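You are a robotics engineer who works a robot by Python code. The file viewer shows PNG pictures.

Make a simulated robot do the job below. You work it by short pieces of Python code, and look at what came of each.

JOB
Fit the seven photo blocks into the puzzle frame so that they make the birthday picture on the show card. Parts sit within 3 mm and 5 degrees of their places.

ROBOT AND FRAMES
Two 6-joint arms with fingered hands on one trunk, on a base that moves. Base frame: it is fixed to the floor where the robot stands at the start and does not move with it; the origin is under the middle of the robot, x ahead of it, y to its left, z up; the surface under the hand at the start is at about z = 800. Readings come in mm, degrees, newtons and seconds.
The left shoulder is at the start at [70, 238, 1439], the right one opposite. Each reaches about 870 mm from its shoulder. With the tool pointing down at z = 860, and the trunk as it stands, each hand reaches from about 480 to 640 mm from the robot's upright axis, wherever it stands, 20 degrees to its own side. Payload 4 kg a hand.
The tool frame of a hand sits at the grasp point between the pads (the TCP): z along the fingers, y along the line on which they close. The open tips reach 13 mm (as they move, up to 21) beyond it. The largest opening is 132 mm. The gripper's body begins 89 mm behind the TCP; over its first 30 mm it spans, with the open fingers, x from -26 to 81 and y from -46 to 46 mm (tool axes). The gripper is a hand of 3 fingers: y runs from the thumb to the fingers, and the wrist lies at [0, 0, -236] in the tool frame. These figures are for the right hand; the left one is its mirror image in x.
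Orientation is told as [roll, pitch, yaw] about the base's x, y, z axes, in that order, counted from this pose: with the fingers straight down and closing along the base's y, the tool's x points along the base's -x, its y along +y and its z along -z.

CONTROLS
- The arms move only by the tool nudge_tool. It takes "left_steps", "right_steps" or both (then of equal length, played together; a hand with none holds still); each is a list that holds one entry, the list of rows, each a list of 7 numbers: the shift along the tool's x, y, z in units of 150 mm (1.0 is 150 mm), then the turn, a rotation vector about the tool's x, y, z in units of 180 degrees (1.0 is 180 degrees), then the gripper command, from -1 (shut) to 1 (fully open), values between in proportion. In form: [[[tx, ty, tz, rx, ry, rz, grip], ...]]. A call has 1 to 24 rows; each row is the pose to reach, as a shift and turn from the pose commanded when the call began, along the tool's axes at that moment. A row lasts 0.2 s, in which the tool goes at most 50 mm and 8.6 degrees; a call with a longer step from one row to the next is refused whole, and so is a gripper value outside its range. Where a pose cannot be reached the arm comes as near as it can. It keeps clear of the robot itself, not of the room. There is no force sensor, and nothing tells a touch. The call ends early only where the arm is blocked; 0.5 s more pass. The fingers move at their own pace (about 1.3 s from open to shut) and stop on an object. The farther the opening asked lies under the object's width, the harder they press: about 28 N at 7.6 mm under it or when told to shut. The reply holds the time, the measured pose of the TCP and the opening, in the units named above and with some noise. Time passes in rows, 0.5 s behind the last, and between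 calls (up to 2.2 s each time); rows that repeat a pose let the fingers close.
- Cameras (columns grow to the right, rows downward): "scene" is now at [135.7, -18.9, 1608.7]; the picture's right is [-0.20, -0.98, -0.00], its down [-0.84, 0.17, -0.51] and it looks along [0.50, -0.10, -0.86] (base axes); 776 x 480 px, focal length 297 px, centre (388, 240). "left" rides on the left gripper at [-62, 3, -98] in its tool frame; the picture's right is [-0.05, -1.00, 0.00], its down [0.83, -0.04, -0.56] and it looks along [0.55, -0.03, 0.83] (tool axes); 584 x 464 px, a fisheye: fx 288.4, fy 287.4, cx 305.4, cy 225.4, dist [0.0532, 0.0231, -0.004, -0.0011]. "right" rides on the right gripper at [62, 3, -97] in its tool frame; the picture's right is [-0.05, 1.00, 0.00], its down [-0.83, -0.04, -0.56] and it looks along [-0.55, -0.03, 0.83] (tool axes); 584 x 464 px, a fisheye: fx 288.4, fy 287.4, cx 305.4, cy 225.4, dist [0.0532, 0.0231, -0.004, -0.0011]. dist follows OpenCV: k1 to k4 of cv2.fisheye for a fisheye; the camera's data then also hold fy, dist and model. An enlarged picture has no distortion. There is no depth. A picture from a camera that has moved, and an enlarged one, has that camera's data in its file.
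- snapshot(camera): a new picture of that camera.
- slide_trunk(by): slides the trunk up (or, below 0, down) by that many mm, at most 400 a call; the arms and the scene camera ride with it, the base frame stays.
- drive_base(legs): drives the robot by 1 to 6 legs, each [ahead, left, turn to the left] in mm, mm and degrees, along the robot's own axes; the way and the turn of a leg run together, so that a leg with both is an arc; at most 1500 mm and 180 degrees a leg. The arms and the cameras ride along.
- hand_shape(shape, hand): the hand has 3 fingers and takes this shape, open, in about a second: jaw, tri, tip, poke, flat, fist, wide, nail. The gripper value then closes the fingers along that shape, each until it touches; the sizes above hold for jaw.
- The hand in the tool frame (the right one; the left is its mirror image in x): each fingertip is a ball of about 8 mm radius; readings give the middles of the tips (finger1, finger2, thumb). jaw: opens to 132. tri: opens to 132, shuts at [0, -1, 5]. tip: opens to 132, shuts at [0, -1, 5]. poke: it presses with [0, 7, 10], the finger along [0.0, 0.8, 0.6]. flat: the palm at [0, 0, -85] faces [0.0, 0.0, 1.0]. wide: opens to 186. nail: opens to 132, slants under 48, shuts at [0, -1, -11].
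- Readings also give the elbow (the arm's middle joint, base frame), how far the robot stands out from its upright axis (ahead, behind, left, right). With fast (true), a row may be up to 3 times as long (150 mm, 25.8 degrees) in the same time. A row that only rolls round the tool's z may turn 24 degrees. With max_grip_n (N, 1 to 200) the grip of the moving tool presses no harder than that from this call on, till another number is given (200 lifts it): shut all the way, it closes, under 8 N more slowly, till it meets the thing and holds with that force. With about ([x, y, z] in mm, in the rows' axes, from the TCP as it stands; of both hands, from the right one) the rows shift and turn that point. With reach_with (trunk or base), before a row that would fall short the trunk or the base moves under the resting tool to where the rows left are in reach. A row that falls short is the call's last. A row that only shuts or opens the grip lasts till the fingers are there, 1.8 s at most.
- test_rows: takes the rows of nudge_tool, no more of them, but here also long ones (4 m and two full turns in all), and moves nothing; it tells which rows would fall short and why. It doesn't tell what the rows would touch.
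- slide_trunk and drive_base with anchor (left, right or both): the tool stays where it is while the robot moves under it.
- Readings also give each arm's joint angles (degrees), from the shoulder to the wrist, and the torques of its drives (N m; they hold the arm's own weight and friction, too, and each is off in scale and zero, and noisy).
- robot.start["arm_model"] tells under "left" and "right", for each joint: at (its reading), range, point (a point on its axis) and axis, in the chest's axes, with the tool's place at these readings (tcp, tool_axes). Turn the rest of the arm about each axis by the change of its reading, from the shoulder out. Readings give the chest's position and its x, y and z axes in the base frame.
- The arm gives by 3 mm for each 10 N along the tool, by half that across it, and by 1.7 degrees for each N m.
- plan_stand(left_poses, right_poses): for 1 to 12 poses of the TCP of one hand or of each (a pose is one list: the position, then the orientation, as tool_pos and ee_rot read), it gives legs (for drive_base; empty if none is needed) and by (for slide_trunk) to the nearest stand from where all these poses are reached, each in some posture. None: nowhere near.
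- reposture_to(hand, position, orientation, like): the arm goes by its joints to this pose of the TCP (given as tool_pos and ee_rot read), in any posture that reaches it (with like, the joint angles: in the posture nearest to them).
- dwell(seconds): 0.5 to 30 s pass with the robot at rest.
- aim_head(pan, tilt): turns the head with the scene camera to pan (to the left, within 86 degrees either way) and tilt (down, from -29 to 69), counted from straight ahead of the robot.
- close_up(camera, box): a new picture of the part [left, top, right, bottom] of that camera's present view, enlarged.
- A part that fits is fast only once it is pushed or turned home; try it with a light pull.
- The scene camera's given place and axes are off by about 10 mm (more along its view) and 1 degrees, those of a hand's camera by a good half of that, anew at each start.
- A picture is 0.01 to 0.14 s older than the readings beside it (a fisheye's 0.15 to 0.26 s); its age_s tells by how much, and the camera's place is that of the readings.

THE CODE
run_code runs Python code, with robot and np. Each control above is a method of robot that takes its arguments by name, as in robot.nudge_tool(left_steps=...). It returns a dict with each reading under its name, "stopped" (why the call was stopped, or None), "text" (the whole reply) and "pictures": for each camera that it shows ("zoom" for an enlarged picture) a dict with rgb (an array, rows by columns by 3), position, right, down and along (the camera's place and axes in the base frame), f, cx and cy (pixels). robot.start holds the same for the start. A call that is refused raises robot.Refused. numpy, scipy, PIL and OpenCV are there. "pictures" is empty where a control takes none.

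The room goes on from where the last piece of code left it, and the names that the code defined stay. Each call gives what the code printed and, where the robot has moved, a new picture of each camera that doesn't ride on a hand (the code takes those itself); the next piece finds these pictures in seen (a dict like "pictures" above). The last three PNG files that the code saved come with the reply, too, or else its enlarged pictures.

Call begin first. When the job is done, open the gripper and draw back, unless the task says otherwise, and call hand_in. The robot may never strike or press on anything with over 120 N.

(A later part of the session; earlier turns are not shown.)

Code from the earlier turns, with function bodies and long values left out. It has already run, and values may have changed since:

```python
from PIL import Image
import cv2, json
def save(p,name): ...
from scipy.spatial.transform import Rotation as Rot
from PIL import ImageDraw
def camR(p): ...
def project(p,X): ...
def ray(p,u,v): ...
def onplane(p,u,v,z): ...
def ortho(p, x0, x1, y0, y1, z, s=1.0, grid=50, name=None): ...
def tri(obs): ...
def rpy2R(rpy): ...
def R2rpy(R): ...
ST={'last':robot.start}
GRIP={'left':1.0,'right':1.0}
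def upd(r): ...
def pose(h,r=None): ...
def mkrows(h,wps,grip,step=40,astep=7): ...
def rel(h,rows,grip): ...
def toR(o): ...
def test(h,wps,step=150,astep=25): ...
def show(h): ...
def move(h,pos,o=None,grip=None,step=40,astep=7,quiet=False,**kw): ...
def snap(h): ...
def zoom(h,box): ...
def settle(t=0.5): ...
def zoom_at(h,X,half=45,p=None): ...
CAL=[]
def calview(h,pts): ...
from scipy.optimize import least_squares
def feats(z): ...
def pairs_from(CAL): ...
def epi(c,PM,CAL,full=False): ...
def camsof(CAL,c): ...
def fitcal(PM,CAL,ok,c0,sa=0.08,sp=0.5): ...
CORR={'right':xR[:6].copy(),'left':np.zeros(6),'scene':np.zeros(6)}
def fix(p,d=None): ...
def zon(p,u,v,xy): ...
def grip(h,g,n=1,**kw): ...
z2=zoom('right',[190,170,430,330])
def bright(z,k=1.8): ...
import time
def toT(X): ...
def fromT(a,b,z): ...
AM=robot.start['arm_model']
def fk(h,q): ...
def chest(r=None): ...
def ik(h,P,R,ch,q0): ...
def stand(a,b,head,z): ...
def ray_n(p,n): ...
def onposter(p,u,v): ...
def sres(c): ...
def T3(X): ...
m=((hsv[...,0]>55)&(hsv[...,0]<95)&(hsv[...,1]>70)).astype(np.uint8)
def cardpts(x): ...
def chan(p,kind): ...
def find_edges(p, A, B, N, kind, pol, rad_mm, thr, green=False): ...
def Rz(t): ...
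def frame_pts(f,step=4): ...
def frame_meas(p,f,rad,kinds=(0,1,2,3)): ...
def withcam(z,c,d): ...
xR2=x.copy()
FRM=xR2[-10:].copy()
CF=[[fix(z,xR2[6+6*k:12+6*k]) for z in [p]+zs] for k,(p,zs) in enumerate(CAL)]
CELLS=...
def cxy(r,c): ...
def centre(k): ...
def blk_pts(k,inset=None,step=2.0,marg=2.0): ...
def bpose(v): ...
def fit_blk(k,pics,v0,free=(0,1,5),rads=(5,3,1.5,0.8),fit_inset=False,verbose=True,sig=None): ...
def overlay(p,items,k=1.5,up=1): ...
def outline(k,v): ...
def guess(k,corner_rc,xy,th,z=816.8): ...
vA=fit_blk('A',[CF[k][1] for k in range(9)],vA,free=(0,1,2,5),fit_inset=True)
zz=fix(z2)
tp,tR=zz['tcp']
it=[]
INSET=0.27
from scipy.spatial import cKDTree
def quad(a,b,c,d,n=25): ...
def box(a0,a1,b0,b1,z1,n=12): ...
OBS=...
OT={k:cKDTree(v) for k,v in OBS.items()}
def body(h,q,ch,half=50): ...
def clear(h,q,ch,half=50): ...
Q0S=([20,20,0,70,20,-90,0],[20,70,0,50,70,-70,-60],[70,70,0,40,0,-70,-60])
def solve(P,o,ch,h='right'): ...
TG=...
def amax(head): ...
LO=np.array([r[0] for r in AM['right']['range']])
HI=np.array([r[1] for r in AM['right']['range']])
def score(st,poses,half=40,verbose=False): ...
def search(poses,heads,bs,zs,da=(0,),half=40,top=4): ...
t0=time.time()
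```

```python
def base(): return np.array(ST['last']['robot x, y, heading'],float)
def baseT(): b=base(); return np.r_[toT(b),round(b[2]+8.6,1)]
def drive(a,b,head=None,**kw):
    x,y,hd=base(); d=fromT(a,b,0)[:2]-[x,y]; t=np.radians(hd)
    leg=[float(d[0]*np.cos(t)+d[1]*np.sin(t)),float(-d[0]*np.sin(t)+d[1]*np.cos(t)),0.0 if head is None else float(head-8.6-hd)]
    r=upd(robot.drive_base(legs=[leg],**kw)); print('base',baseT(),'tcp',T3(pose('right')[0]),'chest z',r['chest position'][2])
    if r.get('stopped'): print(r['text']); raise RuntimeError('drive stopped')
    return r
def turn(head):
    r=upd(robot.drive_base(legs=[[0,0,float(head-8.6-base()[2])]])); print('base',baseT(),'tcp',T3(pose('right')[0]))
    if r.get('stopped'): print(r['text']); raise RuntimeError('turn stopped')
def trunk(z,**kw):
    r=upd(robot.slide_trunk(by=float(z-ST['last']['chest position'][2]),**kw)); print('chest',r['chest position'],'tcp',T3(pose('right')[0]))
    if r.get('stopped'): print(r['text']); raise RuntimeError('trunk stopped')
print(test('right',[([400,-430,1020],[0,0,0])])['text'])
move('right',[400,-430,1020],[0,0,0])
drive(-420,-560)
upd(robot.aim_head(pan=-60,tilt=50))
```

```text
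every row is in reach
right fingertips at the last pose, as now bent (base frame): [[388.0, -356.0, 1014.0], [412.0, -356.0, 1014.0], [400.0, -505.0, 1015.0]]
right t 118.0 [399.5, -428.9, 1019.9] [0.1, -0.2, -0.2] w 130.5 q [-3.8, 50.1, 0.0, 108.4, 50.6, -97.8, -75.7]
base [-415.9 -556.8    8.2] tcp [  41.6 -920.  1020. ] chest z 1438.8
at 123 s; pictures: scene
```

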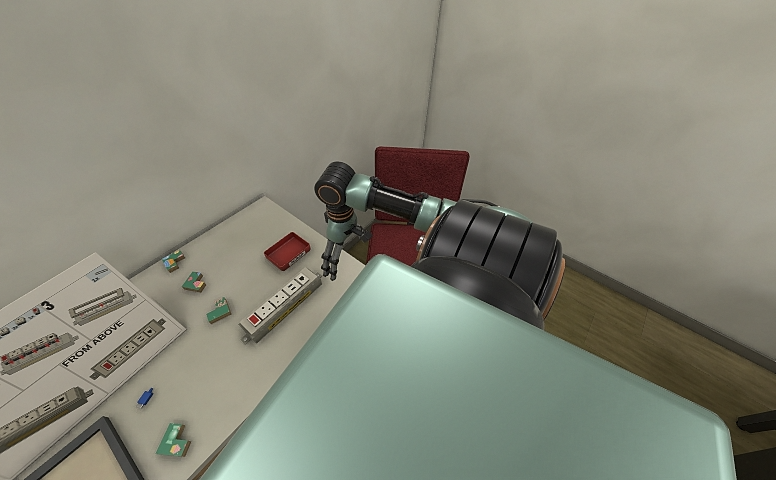

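```python
drive(-380,-620)
turn(90)
drive(-280,-700,90)
settle(); p=fix(snap('right')); pl_=snap('left')
Image.fromarray(np.hstack([bright(p),bright(pl_)])).save('a.png'); show('right'); print(ST['last']['stands out'])
```

```text
base [-380.3 -614.6    8.1] tcp [  76.  -986.4 1018. ] chest z 1437.9
base [-384.  -617.7   90.7] tcp [  43.1 -213.3 1020. ]
base [-278.6 -699.    89.9] tcp [ 150.5 -300.7 1019. ] chest z 1439.0
right t 130.6 [523.4, -319.9, 1019.6] [0.0, 0.0, 81.2] w 130.5 q [-3.7, 50.0, 0.0, 108.3, 50.5, -98.0, -75.9]
[501.0, 262.0, 609.0, 559.0]
at 131 s; pictures: scene, a.png
```

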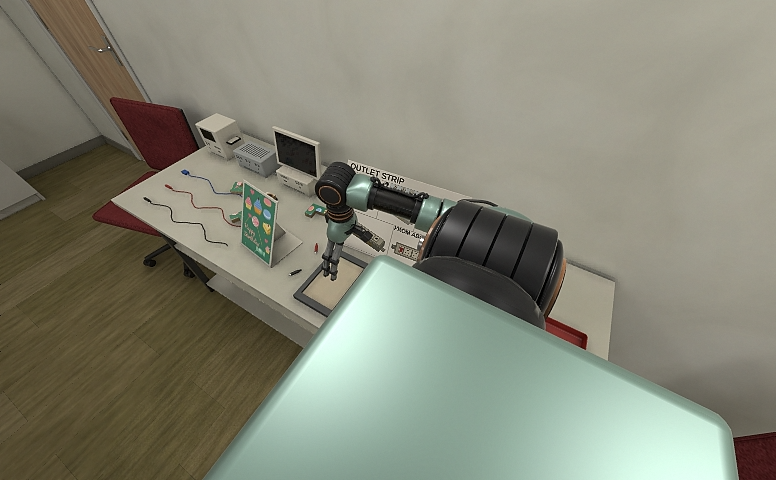

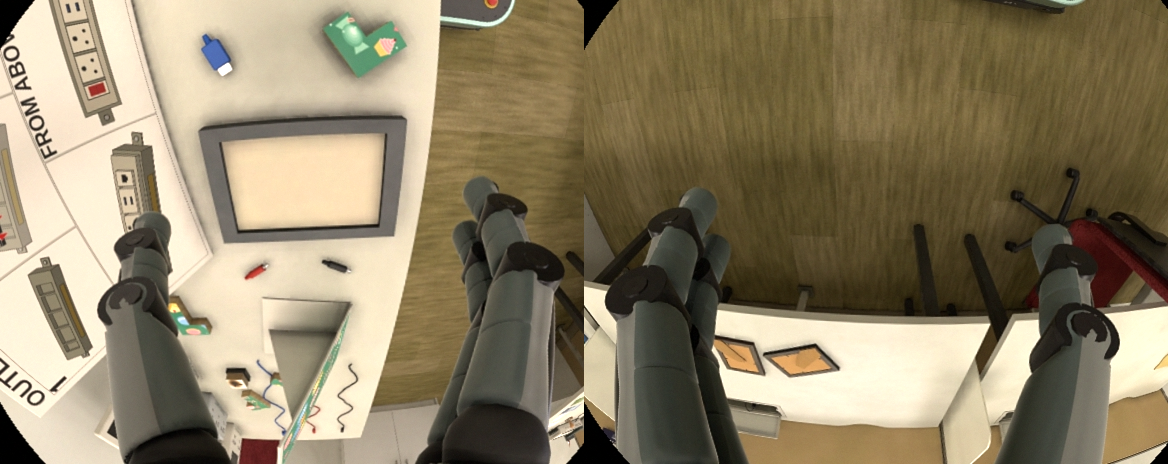

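```python
def fit_frame(pics,f0,free=(0,1,2),rads=(6,3,1.5,0.8),kinds=(0,1,2,3),verbose=True):
    f=np.array(f0,float); free=list(free)
    def mk(y):
        g=f.copy(); g[[i for i in free if i<3]]=y[:sum(i<3 for i in free)]
        if 7 in free: g[7:10]+=y[-1]-f[7]
        return g
    for rad in rads:
        ms=[frame_meas(p,f,rad,kinds) for p in pics]
        def res(y):
            P=frame_pts(mk(y))[0]; return np.concatenate([((project(p,P[i])-uv)*n).sum(1)/s_ for p,(i,uv,n,s_) in zip(pics,ms)])
        s=least_squares(res,f[free],loss='cauchy',f_scale=max(0.1,rad/8)); r=res(s.x); f=mk(s.x)
    if verbose: print('frame',f[[0,1,2,7]].round(2),'n',len(r),'med',np.median(abs(r)).round(3),'inl',(abs(r)<0.3).mean().round(2))
    return f
def zoom_pts(h,X,pad=12,p=None):
    p=p or fix(snap(h)); uv=project(p,np.asarray(X,float))
    # the box refers to the present (fisheye) view
    W,H=(776,480) if h=='scene' else (584,464)
    lo=np.maximum(np.nanmin(uv,0)-pad,0); hi=np.minimum(np.nanmax(uv,0)+pad,[W,H])
    return fix(zoom(h,[*lo,*hi]))
CAL2=[]
def look_frame(f,free=(0,1,2),**kw):
    settle(); p=fix(snap('right')); z=zoom_pts('right',frame_pts(f)[0],p=p)
    return fit_frame([z],f,free,**kw),z,p
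f,z,p=look_frame(FRM,free=(0,1,2,7),rads=(10,5,3,1.5,0.8)); ims=[overlay(z,[(frame_pts(f)[0],(255,0,255))])]; CAL2.append((p,z))
for (ta,tb,tz),o in (((150,-250,960),[0,0,81]),((150,-230,960),[0,0,0]),((150,-200,960),[0,0,-98])):
    print(test('right',[(fromT(ta,tb,tz),o)])['text'].split('\n')[0])
    move('right',fromT(ta,tb,tz),o); f,z,p=look_frame(f,free=(0,1,2,7)); ims.append(overlay(z,[(frame_pts(f)[0],(255,0,255))])); CAL2.append((p,z))
Image.fromarray(np.vstack([np.hstack([cv2.resize(i,(584,584)) for i in ims[:2]]),np.hstack([cv2.resize(i,(584,584)) for i in ims[2:]])])).save('a.png'); print([i.shape for i in ims])
```

```text
frame [ 544.51 -243.91   -8.67  819.9 ] n 402 med 0.092 inl 0.92
every row is in reach
right t 132.6 [532.8, -269.1, 958.2] [0.0, 0.1, 81.2] w 130.5 q [7.2, 33.6, 0.0, 90.6, 33.7, -97.7, -89.6]
frame [ 544.5  -245.53   -8.59  819.94] n 357 med 0.078 inl 1.0
every row is in reach
right t 136.5 [533.8, -250.5, 961.8] [0.1, 0.1, -0.2] w 130.5 q [11.0, 31.5, 0.0, 87.4, 31.4, -98.6, -9.9]
frame [ 542.35 -244.74   -8.56  818.72] n 300 med 0.043 inl 0.85
every row is in reach
right t 140.2 [537.3, -217.9, 959.9] [0.1, 0.0, -98.0] w 130.5 q [17.7, 27.7, 0.0, 79.6, 26.5, -98.4, 84.4]
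frame [ 544.45 -243.58   -8.52  818.48] n 358 med 0.078 inl 1.0
[(584, 584, 3), (584, 584, 3), (584, 584, 3), (584, 584, 3)]
at 141 s; pictures: scene, a.png
```

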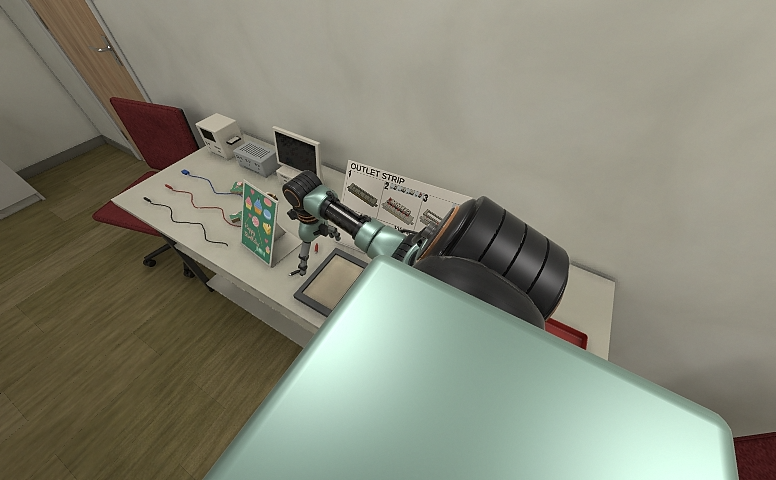

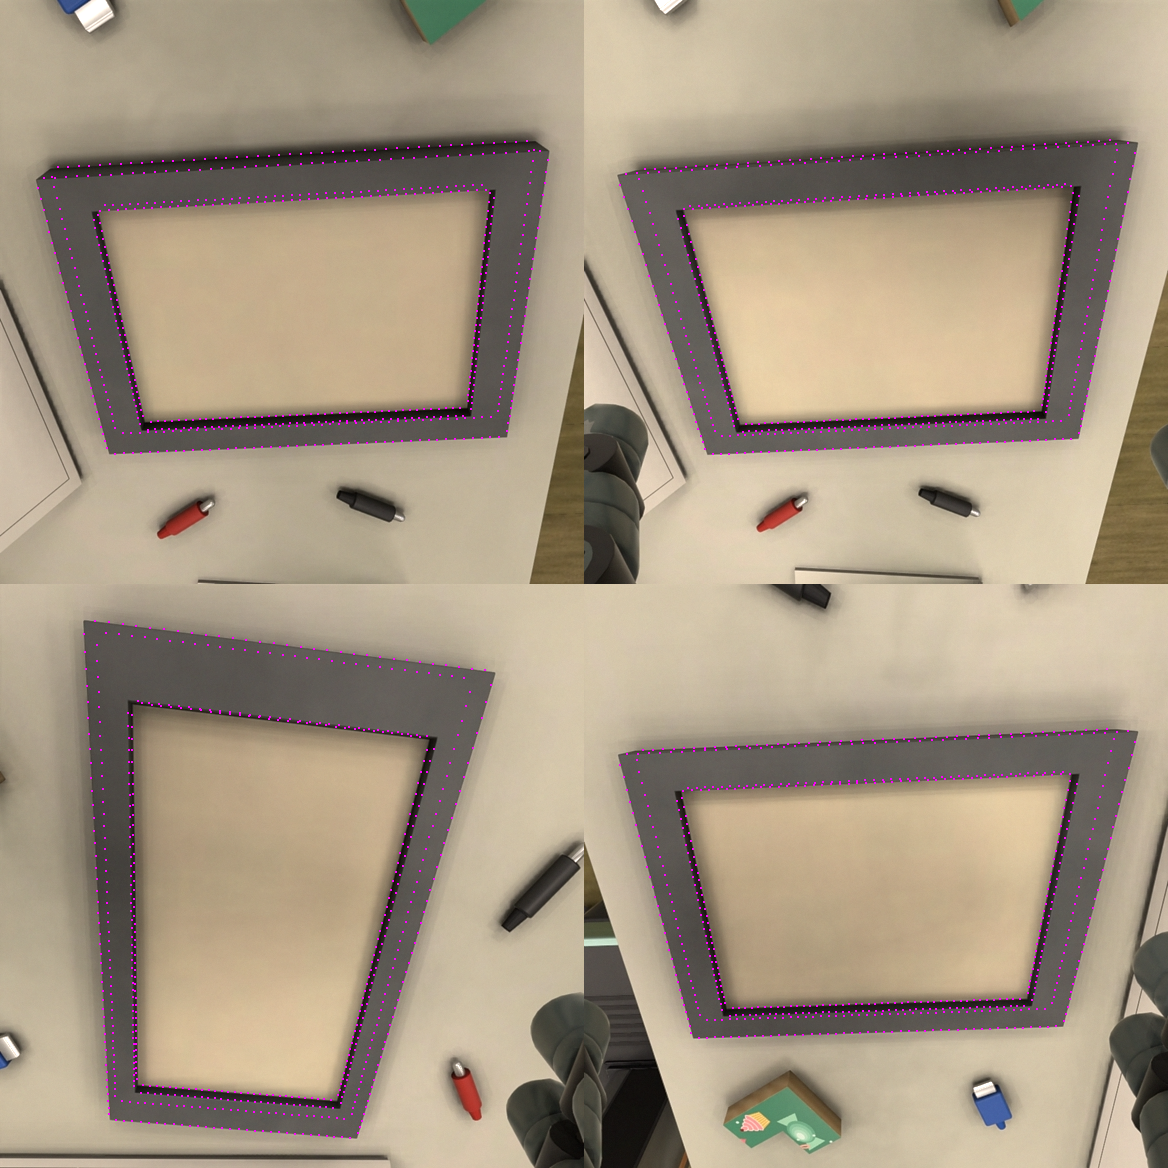

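```python
def nud(d=(0,0,0),rv=(0,0,0),n=1,h='right',about=None,**kw):
    # shift d (mm) and turn rv (deg), both in base axes, from the commanded pose
    R=pose(h)[1]; d=R.T@np.array(d,float); rv=R.T@np.array(rv,float)
    rows=[[*map(float,d*(i+1)/n/150),*map(float,rv*(i+1)/n/180),float(GRIP[h])] for i in range(n)]
    if about is not None: kw['about']=[float(x) for x in R.T@(np.array(about)-pose(h)[0])]
    return upd(robot.nudge_tool(**{h+'_steps':[rows]},**kw))
move('right',fromT(150,-200,880),[0,0,-98.6])
def vis():
    f,z,p=look_frame(FRM,free=(0,1,2,7),rads=(3,1.5,0.8),verbose=False)
    return pose('right')[0]-np.r_[f[:2]-FRM[:2],f[7]-FRM[7]]
v0=vis(); p0=pose('right')[0]; cum=np.zeros(3)
for d in ([0,0,0],[1,0,0],[1,0,0],[0.5,0,0],[-0.5,0,0],[-1,0,0],[0,1,0],[0,1,0],[0,-0.5,0],[0,-1,0],[0,0,-1],[0,0,-5],[0,0,-10],[0,0,2],[0,0,-2]):
    nud(d); cum+=d; pa=pose('right')[0]; v=vis(); print(d,'cmd',cum,'read',(pa-p0).round(2),(pose('right')[0]-p0).round(2),'vis',(v-v0).round(2),ST['last']['right_ee_rot'])
```

```text
right t 141.8 [538.4, -221.0, 878.5] [-0.2, 0.0, -98.4] w 130.5 q [18.1, 23.7, 0.0, 65.5, 22.8, -85.4, 80.0]
[0, 0, 0] cmd [0. 0. 0.] read [-0.1  0.   0. ] [ 0.  -0.1  0. ] vis [ 0.3  -0.65 -0.58] [-0.1, 0.1, -98.4]
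[1, 0, 0] cmd [1. 0. 0.] read [ 2.8 -1.3  1.7] [ 2.8 -1.3  1.8] vis [14.91  4.53 10.19] [-0.1, 0.1, -98.4]
[1, 0, 0] cmd [2. 0. 0.] read [ 3.  -1.2  1.5] [ 3.1 -1.   1.6] vis [4.59 1.65 1.92] [-0.1, 0.1, -98.4]
[0.5, 0, 0] cmd [2.5 0.  0. ] read [ 4.6 -1.4  1.4] [ 4.5 -1.1  1.5] vis [5.74 0.55 2.77] [-0.1, 0.1, -98.4]
[-0.5, 0, 0] cmd [2. 0. 0.] read [ 2.6 -0.5  1.6] [ 2.5 -0.7  1.5] vis [ 6.23 -1.97 -0.79] [-0.1, 0.1, -98.4]
[-1, 0, 0] cmd [1. 0. 0.] read [ 1.5 -1.1  0.2] [ 1.5 -1.   0.4] vis [5.71 0.24 2.31] [-0.1, 0.1, -98.4]
[0, 1, 0] cmd [1. 1. 0.] read [1.6 1.2 0.5] [1.5 1.2 0.5] vis [5.55 2.88 0.83] [-0.1, 0.1, -98.4]
[0, 1, 0] cmd [1. 2. 0.] read [2.2 0.7 1.6] [2.2 0.8 1.6] vis [6.77 0.74 0.95] [-0.1, 0.1, -98.4]
[0, -0.5, 0] cmd [1.  1.5 0. ] read [ 1.5 -0.8  0.2] [ 1.6 -0.6  0.4] vis [5.33 2.11 2.19] [-0.1, 0.1, -98.4]
[0, -1, 0] cmd [1.  0.5 0. ] read [3.  0.2 0.5] [3.  0.1 0.4] vis [ 7.73 -0.53 -1.11] [-0.1, 0.1, -98.4]
[0, 0, -1] cmd [ 1.   0.5 -1. ] read [ 1.8 -1.1 -0.4] [ 1.7 -0.8 -0.3] vis [ 4.86 -1.1   0.04] [-0.1, 0.1, -98.4]
[0, 0, -5] cmd [ 1.   0.5 -6. ] read [ 2.3  0.4 -3.9] [ 2.1  0.1 -4. ] vis [ 5.29 -0.34 -5.66] [-0.1, 0.1, -98.4]
[0, 0, -10] cmd [  1.    0.5 -16. ] read [  2.6   0.1 -14.4] [  2.5  -0.2 -14.2] vis [  5.97   0.71 -14.3 ] [0.0, 0.0, -98.4]
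[0, 0, 2] cmd [  1.    0.5 -14. ] read [  0.7  -0.4 -14.2] [  0.8  -0.4 -14.2] vis [  5.06   0.17 -13.66] [0.0, 0.0, -98.4]
[0, 0, -2] cmd [  1.    0.5 -16. ] read [  3.8  -1.3 -15.4] [  3.7  -1.2 -15.3] vis [  8.59  -1.48 -14.83] [0.0, 0.0, -98.4]
at 157 s; pictures: scene, 305_zoom.png, 309_zoom.png, 313_zoom.png
```

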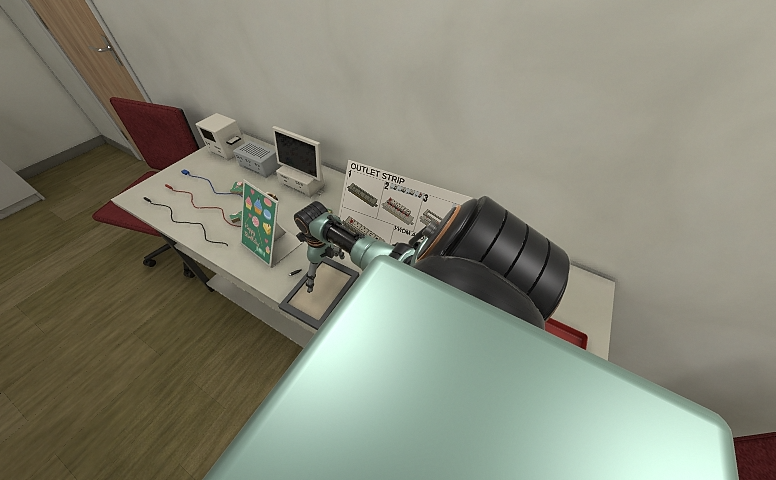

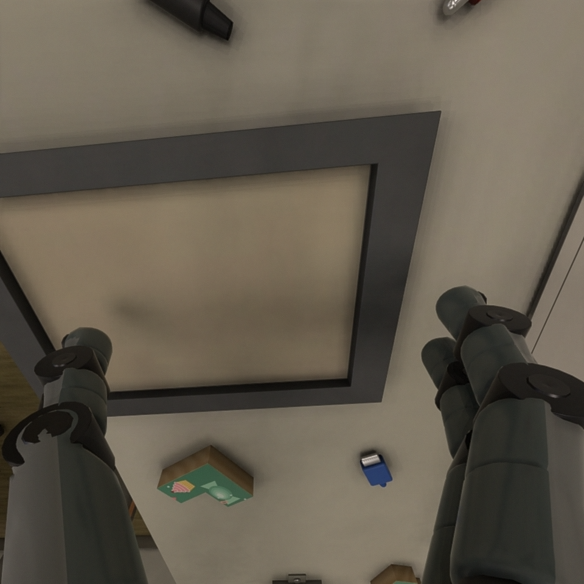

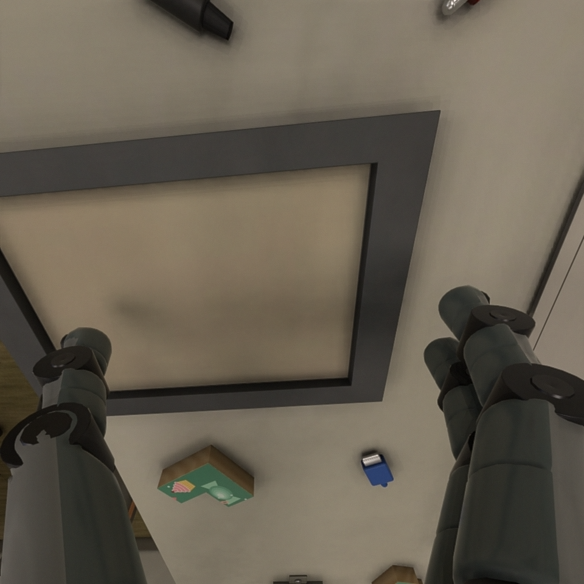

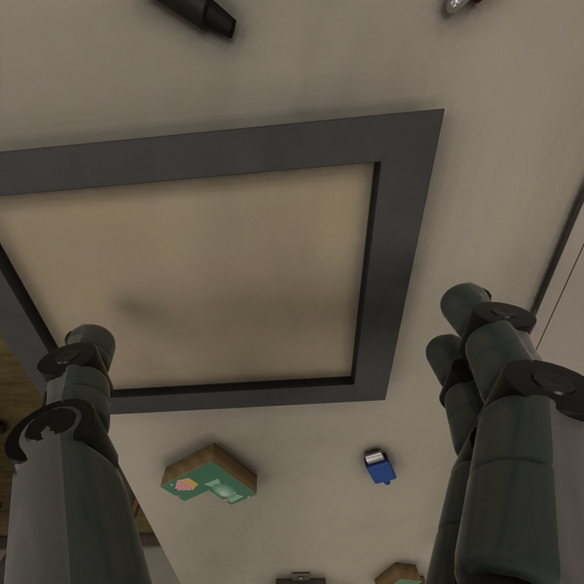

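```python
def tiles(X,size=150,pad=10,p=None,h='right',maxn=8):
    p=p or fix(snap(h)); uv=project(p,np.asarray(X,float)); uv=uv[(uv[:,0]>3)&(uv[:,0]<581)&(uv[:,1]>3)&(uv[:,1]<461)]
    lo=np.maximum(uv.min(0)-pad,0); hi=np.minimum(uv.max(0)+pad,[584,464]); n=np.ceil((hi-lo)/size).astype(int); sz=(hi-lo)/n; out=[]
    for i in range(n[0]):
        for j in range(n[1]):
            a=lo+sz*[i,j]; b=a+sz; cnt=((uv>=a)&(uv<=b)).all(1).sum()
            if cnt>=6: out.append((cnt,[*a,*b]))
    out.sort(key=lambda t:-t[0])
    return [fix(zoom(h,b)) for _,b in out[:maxn]]
def mosaic(pics,x0,x1,y0,y1,z,s):
    M=None
    for p in pics:
        im=ortho(p,x0,x1,y0,y1,z,s); m=cv2.erode((im.max(2)>0).astype(np.uint8),np.ones((5,5),np.uint8))>0
        if M is None: M=im.copy()
        else: M[m]=im[m]
    return M
move('right',fromT(150,-215,890),[0,0,-98.6]); settle()
ps=tiles(frame_pts(FRM)[0]); print(len(ps),[round(p['f']) for p in ps])
f=fit_frame(ps,FRM,free=(0,1,2,7),rads=(3,1.5,0.8))
ims=[cv2.resize(overlay(p,[(frame_pts(f)[0],(255,0,255))]),(584,584)) for p in ps]
while len(ims)%3: ims.append(np.zeros_like(ims[0]))
Image.fromarray(np.vstack([np.hstack(ims[i:i+3]) for i in range(0,len(ims),3)])).save('a.png')
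def vis():
    settle(); f=fit_frame(tiles(frame_pts(FRM)[0]),FRM,free=(0,1,2,7),rads=(3,1.5,0.8),verbose=False)
    return pose('right')[0]-np.r_[f[:2]-FRM[:2],f[7]-FRM[7]]
t0=time.time(); v0=vis(); p0=pose('right')[0]; cum=np.zeros(3)
for d in ([0,0,0],[1,0,0],[1,0,0],[0.5,0,0],[-0.5,0,0],[-1,0,0],[0,1,0],[0,0.1,0],[0,-0.1,0],[0,-0.01,0]):
    nud(d); cum+=d; v=vis(); print(d,'cmd',cum,'read',(pose('right')[0]-p0).round(2),'vis',(v-v0).round(2),ST['last']['right_ee_rot'],ST['last']['right_joint angles'])
print(time.time()-t0)
```

```text
right t 158.1 [532.9, -233.8, 889.0] [-0.2, 0.2, -98.9] w 130.5 q [14.8, 24.9, 0.0, 71.6, 24.1, -87.8, 82.5]
6 [1103, 999, 838, 952, 1264, 1130]
frame [ 542.81 -240.22   -6.79  820.71] n 40 med 0.024 inl 1.0
[0, 0, 0] cmd [0. 0. 0.] read [-0.1 -0.1 -0.1] vis [  83.   -116.6  -133.72] [-0.2, 0.1, -98.9] [14.7, 24.9, 0.0, 71.6, 24.2, -87.9, 82.5]
[1, 0, 0] cmd [1. 0. 0.] read [1.9 0.5 0.8] vis [-1.   -0.35 -0.82] [-0.2, 0.1, -98.9] [14.9, 24.9, 0.0, 71.4, 24.2, -87.8, 82.4]
[1, 0, 0] cmd [2. 0. 0.] read [ 3.  -0.3  1.1] vis [0.72 0.35 1.78] [-0.2, 0.1, -98.9] [15.1, 25.0, 0.0, 71.1, 24.2, -87.8, 82.3]
[0.5, 0, 0] cmd [2.5 0.  0. ] read [3.7 0.5 2.8] vis [3.78 2.68 4.87] [-0.2, 0.1, -98.9] [15.0, 25.1, 0.0, 71.3, 24.4, -87.8, 82.3]
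[-0.5, 0, 0] cmd [2. 0. 0.] read [3.7 0.5 2.8] vis [5.38 0.61 2.48] [-0.2, 0.1, -98.9] [15.0, 25.1, 0.0, 71.3, 24.4, -87.8, 82.3]
[-1, 0, 0] cmd [1. 0. 0.] read [ 2.3 -0.5  1.2] vis [ 1.08 -2.86 -0.54] [-0.2, 0.1, -98.9] [14.8, 25.1, 0.0, 71.5, 24.4, -87.9, 82.4]
[0, 1, 0] cmd [1. 1. 0.] read [1.8 1.1 0.8] vis [2963.97 2974.   4180.77] [-0.2, 0.1, -98.9] [15.1, 24.9, 0.0, 71.2, 24.2, -87.8, 82.3]
[0, 0.1, 0] cmd [1.  1.1 0. ] read [1.6 0.6 1.1] vis [-7.22 -6.93 -9.14] [-0.2, 0.1, -98.9] [15.1, 24.9, 0.0, 71.2, 24.2, -87.9, 82.3]
[0, -0.1, 0] cmd [1. 1. 0.] read [1.7 0.7 1.2] vis [ 1.4  -1.36 -0.76] [-0.2, 0.1, -98.9] [15.1, 24.9, 0.0, 71.2, 24.2, -87.8, 82.3]
[0, -0.01, 0] cmd [1.   0.99 0.  ] read [1.6 0.6 1.2] vis [1.09 0.16 0.92] [-0.2, 0.1, -98.9] [15.1, 24.9, 0.0, 71.2, 24.2, -87.8, 82.3]
118.13655281066895
at 168 s; pictures: scene, a.png
```

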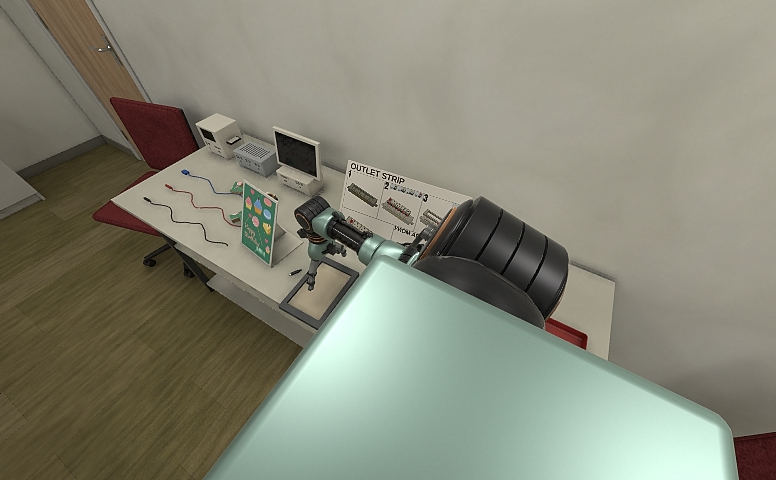

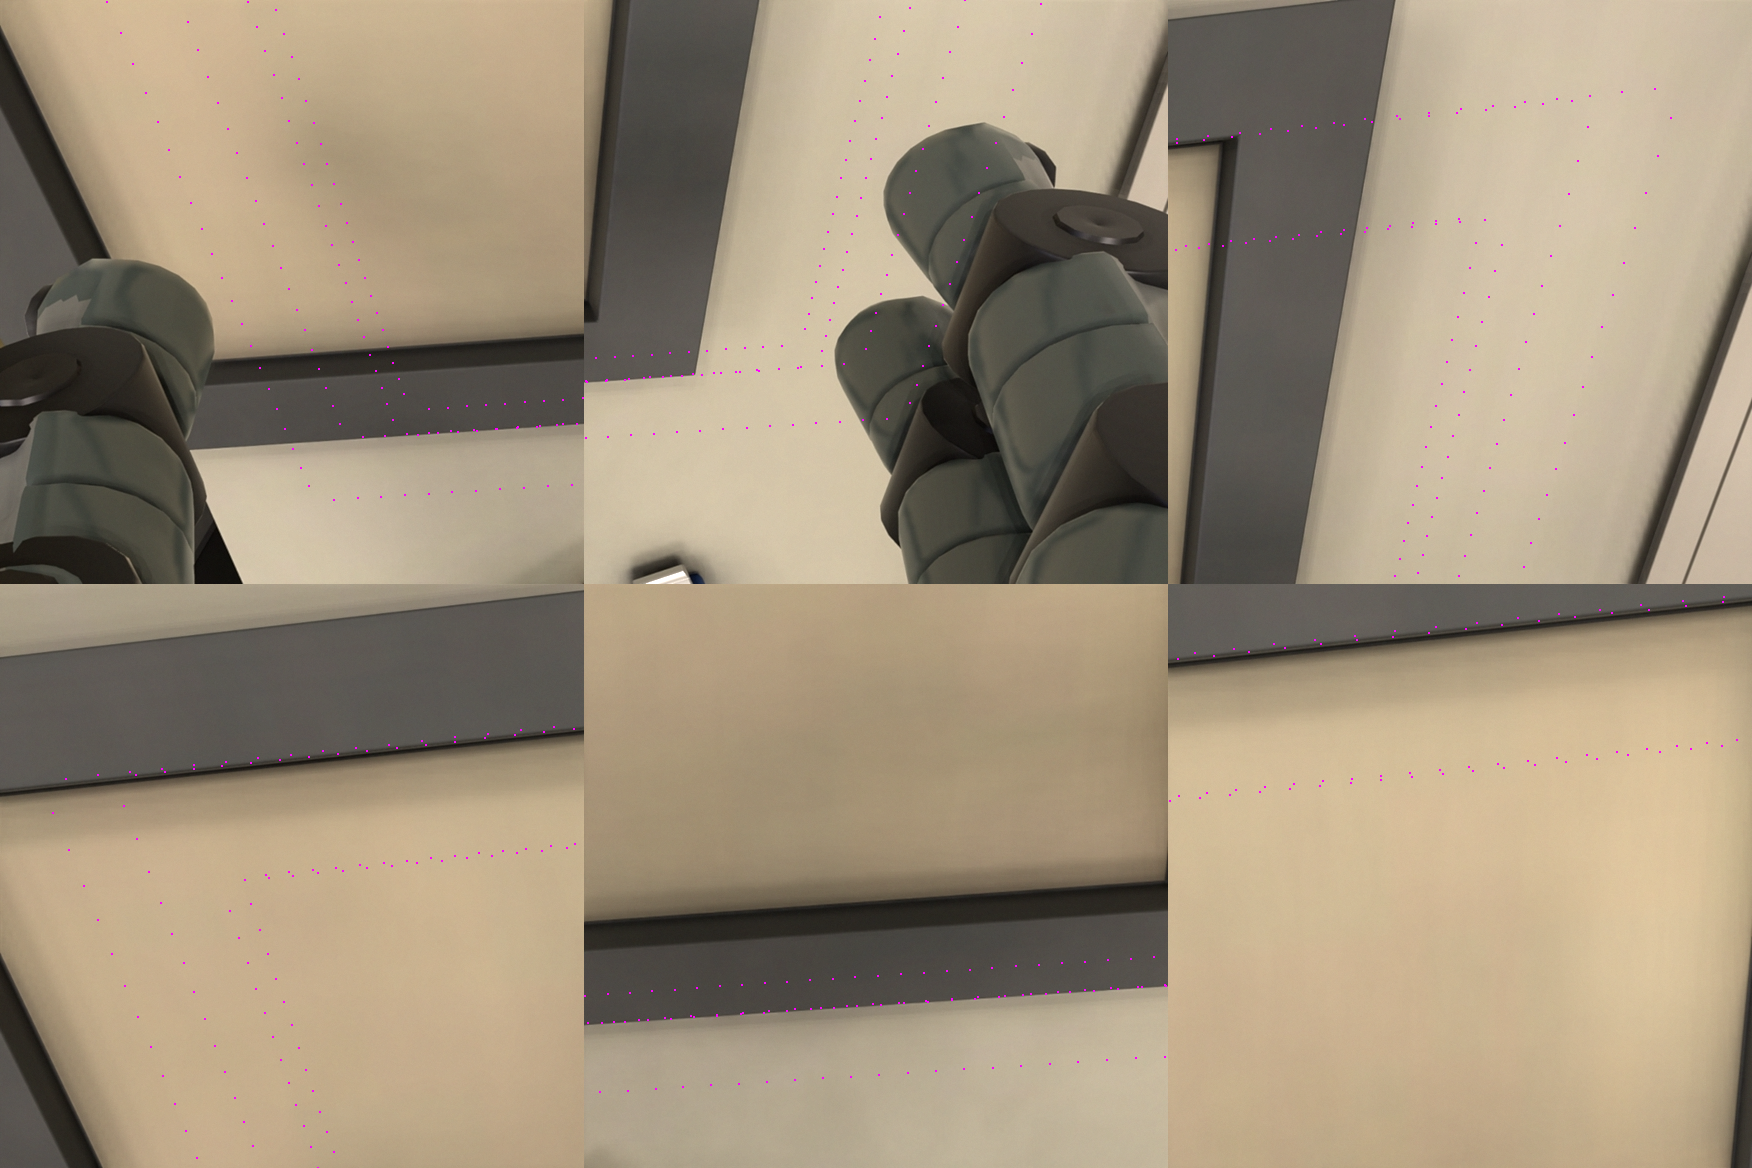

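```python
move('right',fromT(130,-200,970),[0,0,-98.6]); settle()
p=fix(snap('right')); save(p,'a.png')
ortho(p,330,720,-460,-50,818.6,2.2,20,'b.png')
print(T3(FRM[[0,1,7]]))
```

```text
right t 169.1 [518.5, -218.0, 969.4] [-0.2, 0.1, -98.9] w 130.5 q [17.1, 26.2, 0.0, 83.5, 25.6, -101.0, 87.2]
[ 159.2 -222.9  819. ]
at 170 s; pictures: scene, a.png, b.png
```

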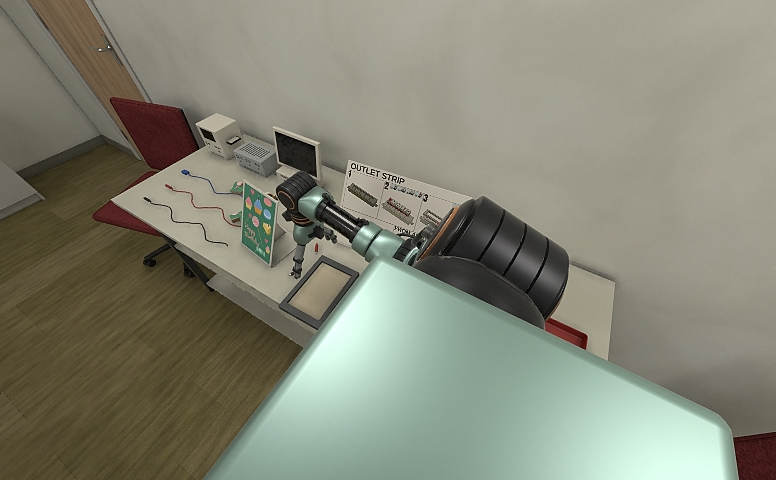

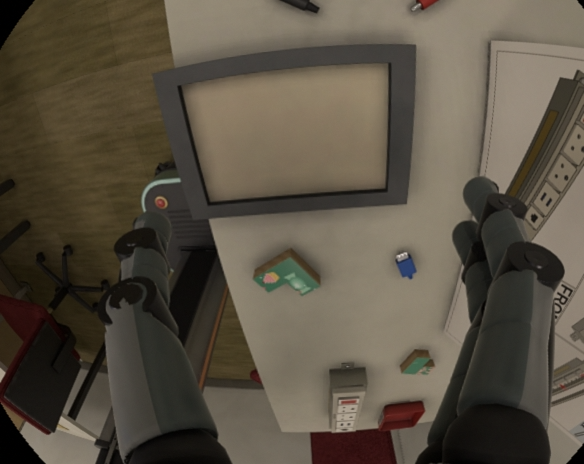

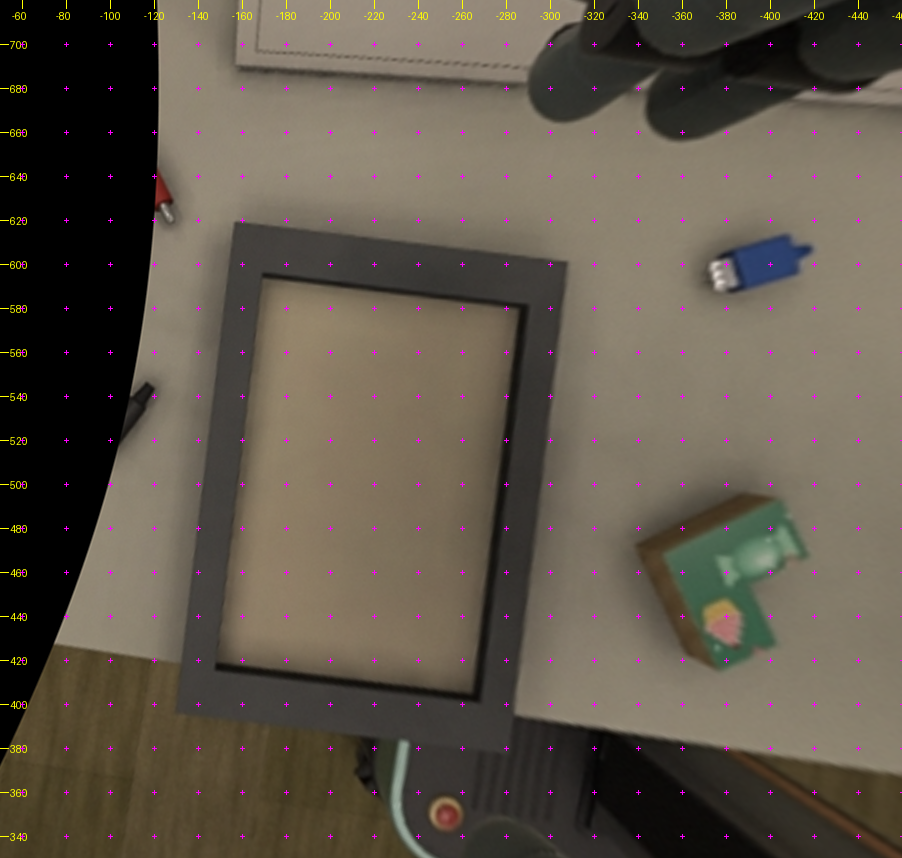

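```python
FRM0=FRM.copy(); f=FRM.copy(); f[:3]=[499,-218.5,-6.8]
move('right',fromT(120,-215,970),[0,0,-98.6]); settle()
ps=tiles(frame_pts(f)[0]); f=fit_frame(ps,f,free=(0,1,2,7)); FRM=f.copy(); FRM[7:]=FRM0[7:]
print('shift',(FRM-FRM0)[:3].round(1),np.hypot(*(FRM-FRM0)[:2]))
import glob
fs=sorted(glob.glob('*_zoom.png'),key=lambda s:int(s.split('_')[0])); print(fs[-100:][:40])
sel=[x for x in fs if 240<=int(x.split('_')[0])<=265]; print(sel)
Image.fromarray(np.hstack([np.asarray(Image.open(x).convert('RGB').resize((300,300))) for x in sel[:7]])).save('a.png')
```

```text
right t 170.3 [507.1, -231.4, 970.9] [0.2, -0.2, -98.4] w 130.5 q [14.3, 26.1, 0.0, 87.7, 25.6, -102.4, 88.5]
frame [ 498.02 -219.67   -6.79  819.86] n 376 med 0.078 inl 0.69
shift [-46.1  24.5   1.8] 52.153964255920634
[]
[]
Traceback (most recent call last):
  File "code36", line 9, in <module>
    Image.fromarray(np.hstack([np.asarray(Image.open(x).convert('RGB').resize((300,300))) for x in sel[:7]])).save('a.png')
                    ~~~~~~~~~^^^^^^^^^^^^^^^^^^^^^^^^^^^^^^^^^^^^^^^^^^^^^^^^^^^^^^^^^^^^^^^^^^^^^^^^^^^^^^^
ValueError: need at least one array to concatenate
at 171 s; pictures: scene, 431_zoom.png, 432_zoom.png, 433_zoom.png
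```

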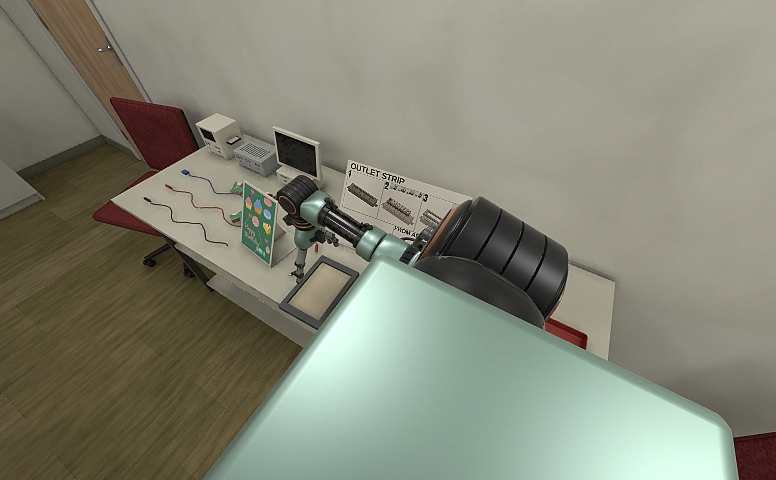

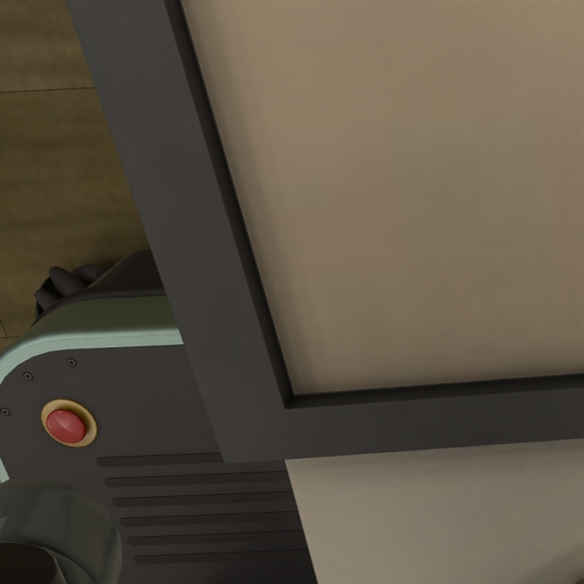

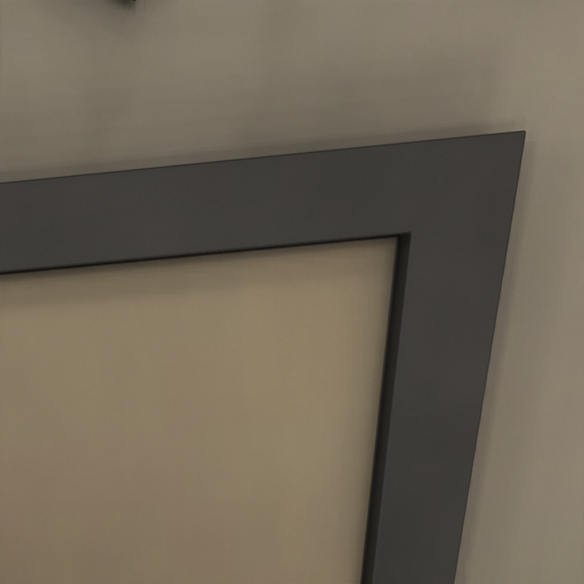

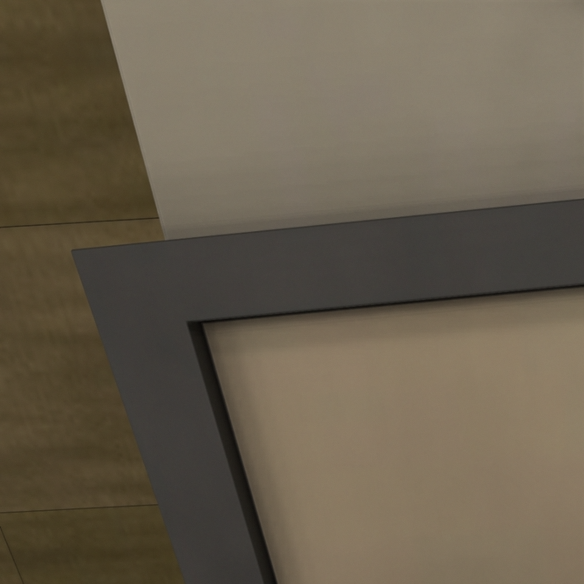

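```python
for p in ps:
    print(p['position'].round(2),p['along'].round(4),round(p['f']))
    idx,uv,n,s_=frame_meas(p,f,1.0); P,T,N,K=frame_pts(f); r=((project(p,P[idx])-uv)*n).sum(1)/s_
    side=np.round(np.degrees(np.arctan2(N[idx,1],N[idx,0]))/90).astype(int)%4
    print({(int(k),int(s)):(int(m.sum()),float(np.median(r[m]).round(2))) for k in range(4) for s in range(4) if (m:=(K[idx]==k)&(side==s)).sum()>3})
def vis():
    settle(); p=fix(snap('right')); z=fix(zoom('right',[150,20,430,240])); f=fit_frame([z],FRM,free=(0,1,2,7),rads=(3,1.5,0.8),verbose=False)
    return z['tcp'][0]-np.r_[f[:2]-FRM[:2],f[7]-FRM[7]]
v0=vis(); p0=pose('right')[0]; cum=np.zeros(3)
for d in ([0,0,0],[1,0,0],[1,0,0],[0.5,0,0],[-0.5,0,0],[-1,0,0],[0,1,0],[0,0.3,0],[0,0.3,0],[0,0.3,0],[0,-2,0],[0,0,-2],[0,0,-2],[0,0,-2]):
    nud(d); cum+=d; v=vis(); print(d,'cmd',cum,'read-cmd',(pose('right')[0]-p0-cum).round(2),'vis-cmd',(v-v0-cum).round(2))
```

```text
[ 515.14 -162.84 1069.16] [-0.1047 -0.5482 -0.8297] 1061
{(0, 0): (20, -0.14), (0, 3): (25, -0.08), (1, 0): (19, -0.01), (1, 3): (25, -0.03), (2, 0): (20, 0.36), (2, 3): (25, 0.32)}
[ 515.14 -162.84 1069.16] [-0.1047 -0.5482 -0.8297] 1025
{(0, 2): (25, -0.05), (0, 3): (20, 0.0), (1, 3): (17, 0.06), (2, 2): (24, 0.42), (2, 3): (20, 0.36)}
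[ 515.14 -162.84 1069.16] [-0.1047 -0.5482 -0.8297] 937
{(0, 0): (18, -0.1), (1, 0): (18, 0.05), (1, 1): (22, -0.03), (2, 0): (19, 0.39)}
[ 515.14 -162.84 1069.16] [-0.1047 -0.5482 -0.8297] 897
{(0, 2): (15, -0.05), (1, 1): (23, 0.05), (1, 2): (4, 0.23), (2, 2): (15, 0.41)}
[0, 0, 0] cmd [0. 0. 0.] read-cmd [-0.1  0.   0. ] vis-cmd [-0.26  0.1   0.01]
[1, 0, 0] cmd [1. 0. 0.] read-cmd [-0.8 -0.2 -0.6] vis-cmd [-1.12  1.48 -0.08]
[1, 0, 0] cmd [2. 0. 0.] read-cmd [-1.1  0.2  0.7] vis-cmd [-0.86  0.53  0.63]
[0.5, 0, 0] cmd [2.5 0.  0. ] read-cmd [-1.6  0.1 -0.5] vis-cmd [-1.13  1.13 -0.63]
[-0.5, 0, 0] cmd [2. 0. 0.] read-cmd [-1.   0.1 -0.5] vis-cmd [-0.5   1.1  -0.66]
[-1, 0, 0] cmd [1. 0. 0.] read-cmd [-0.2 -0.7 -0.7] vis-cmd [-0.43 -0.86 -0.47]
[0, 1, 0] cmd [1. 1. 0.] read-cmd [-1.5  0.4 -1.2] vis-cmd [-2.07  0.99 -0.61]
[0, 0.3, 0] cmd [1.  1.3 0. ] read-cmd [-1.5  0.1 -1.2] vis-cmd [-2.09  0.7  -0.6 ]
[0, 0.3, 0] cmd [1.  1.6 0. ] read-cmd [-1.5 -0.2 -1.2] vis-cmd [-2.07  0.41 -0.6 ]
[0, 0.3, 0] cmd [1.  1.9 0. ] read-cmd [-1.9 -0.3  0. ] vis-cmd [-2.41  1.89  0.37]
[0, -2, 0] cmd [ 1.  -0.1  0. ] read-cmd [-1.8 -0.4 -0.7] vis-cmd [-1.52  0.06 -0.65]
[0, 0, -2] cmd [ 1.  -0.1 -2. ] read-cmd [ 0.1 -0.6 -1.5] vis-cmd [ 0.59  0.47 -0.82]
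[0, 0, -2] cmd [ 1.  -0.1 -4. ] read-cmd [-1.3 -0.4  0.1] vis-cmd [-2.16  0.94 -0.14]
[0, 0, -2] cmd [ 1.  -0.1 -6. ] read-cmd [-1.2 -0.5 -0.5] vis-cmd [-1.88 -0.06 -0.96]
at 185 s; pictures: scene, 485_zoom.png, 489_zoom.png, 493_zoom.png
```

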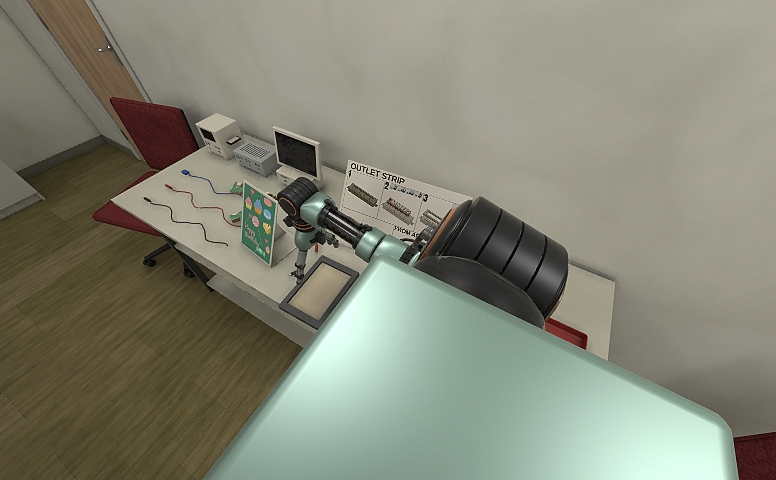

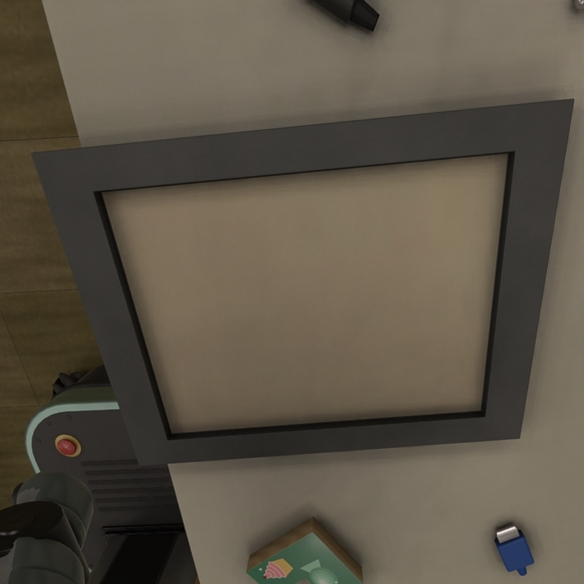

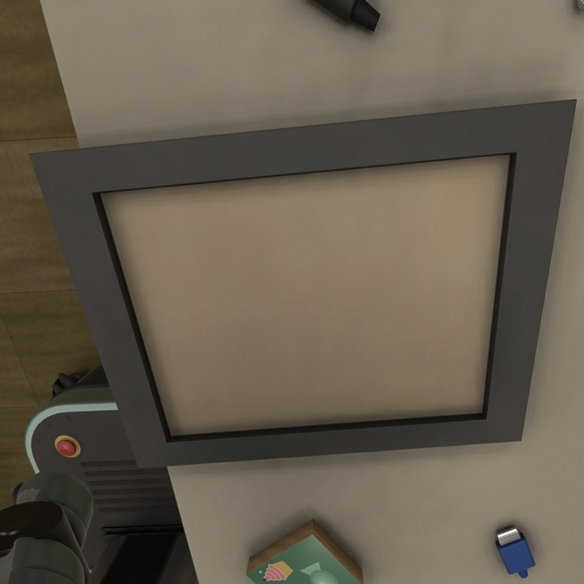

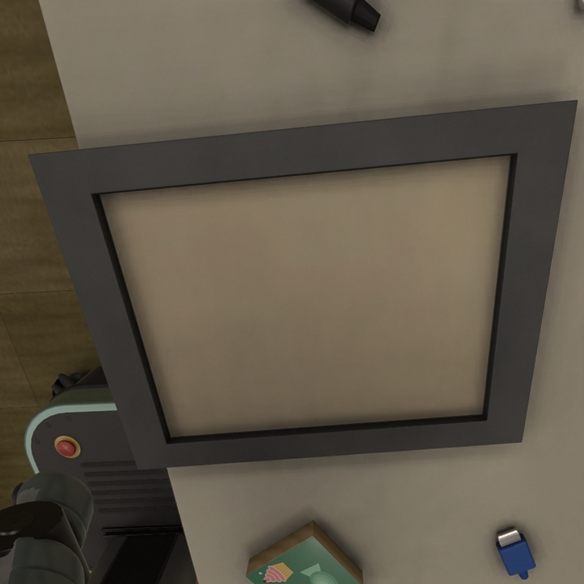

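```python
v0=vis(); p0=pose('right')[0]; cum=np.zeros(3)
for dz in (-2,-5,-10,-1,3,-20,35):
    upd(robot.slide_trunk(by=dz)); cum[2]+=dz; v=vis(); print(dz,'read-cmd',(pose('right')[0]-p0-cum).round(2),'vis-cmd',(v-v0-cum).round(2),ST['last']['right_joint angles'],ST['last']['chest position'])
# is the landing error drawn per call or is it there in multi-row calls too?
v0=vis(); cum=np.zeros(3)
for d,n in (([0,0,-4],10),([0,0,-4],10),([0,0,-4],10),([0,0,4],10),([0,0,4],10),([0,0,4],10)):
    nud(d,n=n); cum+=d; print(d,n,'vis-cmd',(vis()-v0-cum).round(2))
```

```text
-2 read-cmd [-0.1 -0.1  1.5] vis-cmd [ 0.76 -0.77  2.41] [14.4, 25.8, 0.0, 86.5, 25.2, -101.4, 88.0] [39.7, -646.7, 1438.9]
-5 read-cmd [ 0.  -0.2  0.9] vis-cmd [ 0.02 -0.03  2.09] [14.4, 25.7, 0.0, 86.4, 25.1, -101.4, 88.0] [38.8, -645.9, 1434.0]
-10 read-cmd [-0.1 -0.1  0.4] vis-cmd [ 1.06 -0.36  0.86] [14.4, 25.9, 0.0, 86.8, 25.3, -101.7, 88.1] [39.9, -645.6, 1422.1]
-1 read-cmd [-0.6  0.6  0.2] vis-cmd [-0.15  0.95  0.55] [14.4, 25.8, 0.0, 86.6, 25.2, -101.7, 88.1] [39.9, -645.7, 1422.1]
3 read-cmd [ 0.1 -0.1  1. ] vis-cmd [-0.7  -0.32  2.12] [14.5, 26.0, 0.0, 87.0, 25.4, -102.1, 88.2] [39.9, -645.7, 1422.1]
-20 read-cmd [ 1.3 -0.7  0.6] vis-cmd [0.41 0.34 1.32] [14.4, 25.9, 0.0, 86.5, 25.2, -101.5, 88.0] [39.0, -646.5, 1405.4]
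35 read-cmd [ 0.6 -0.1  0.8] vis-cmd [1.99 0.32 2.15] [14.5, 25.8, 0.0, 86.6, 25.2, -101.7, 88.1] [40.4, -645.7, 1439.1]
[0, 0, -4] 10 vis-cmd [-1.61  0.68 -0.96]
[0, 0, -4] 10 vis-cmd [ 0.72 -0.3   0.14]
[0, 0, -4] 10 vis-cmd [-0.37 -0.52  1.73]
[0, 0, 4] 10 vis-cmd [-0.52 -0.73  1.33]
[0, 0, 4] 10 vis-cmd [-1.05 -0.11 -0.85]
[0, 0, 4] 10 vis-cmd [-1.65  0.25 -0.53]
at 212 s; pictures: scene, 544_zoom.png, 548_zoom.png, 552_zoom.png
```

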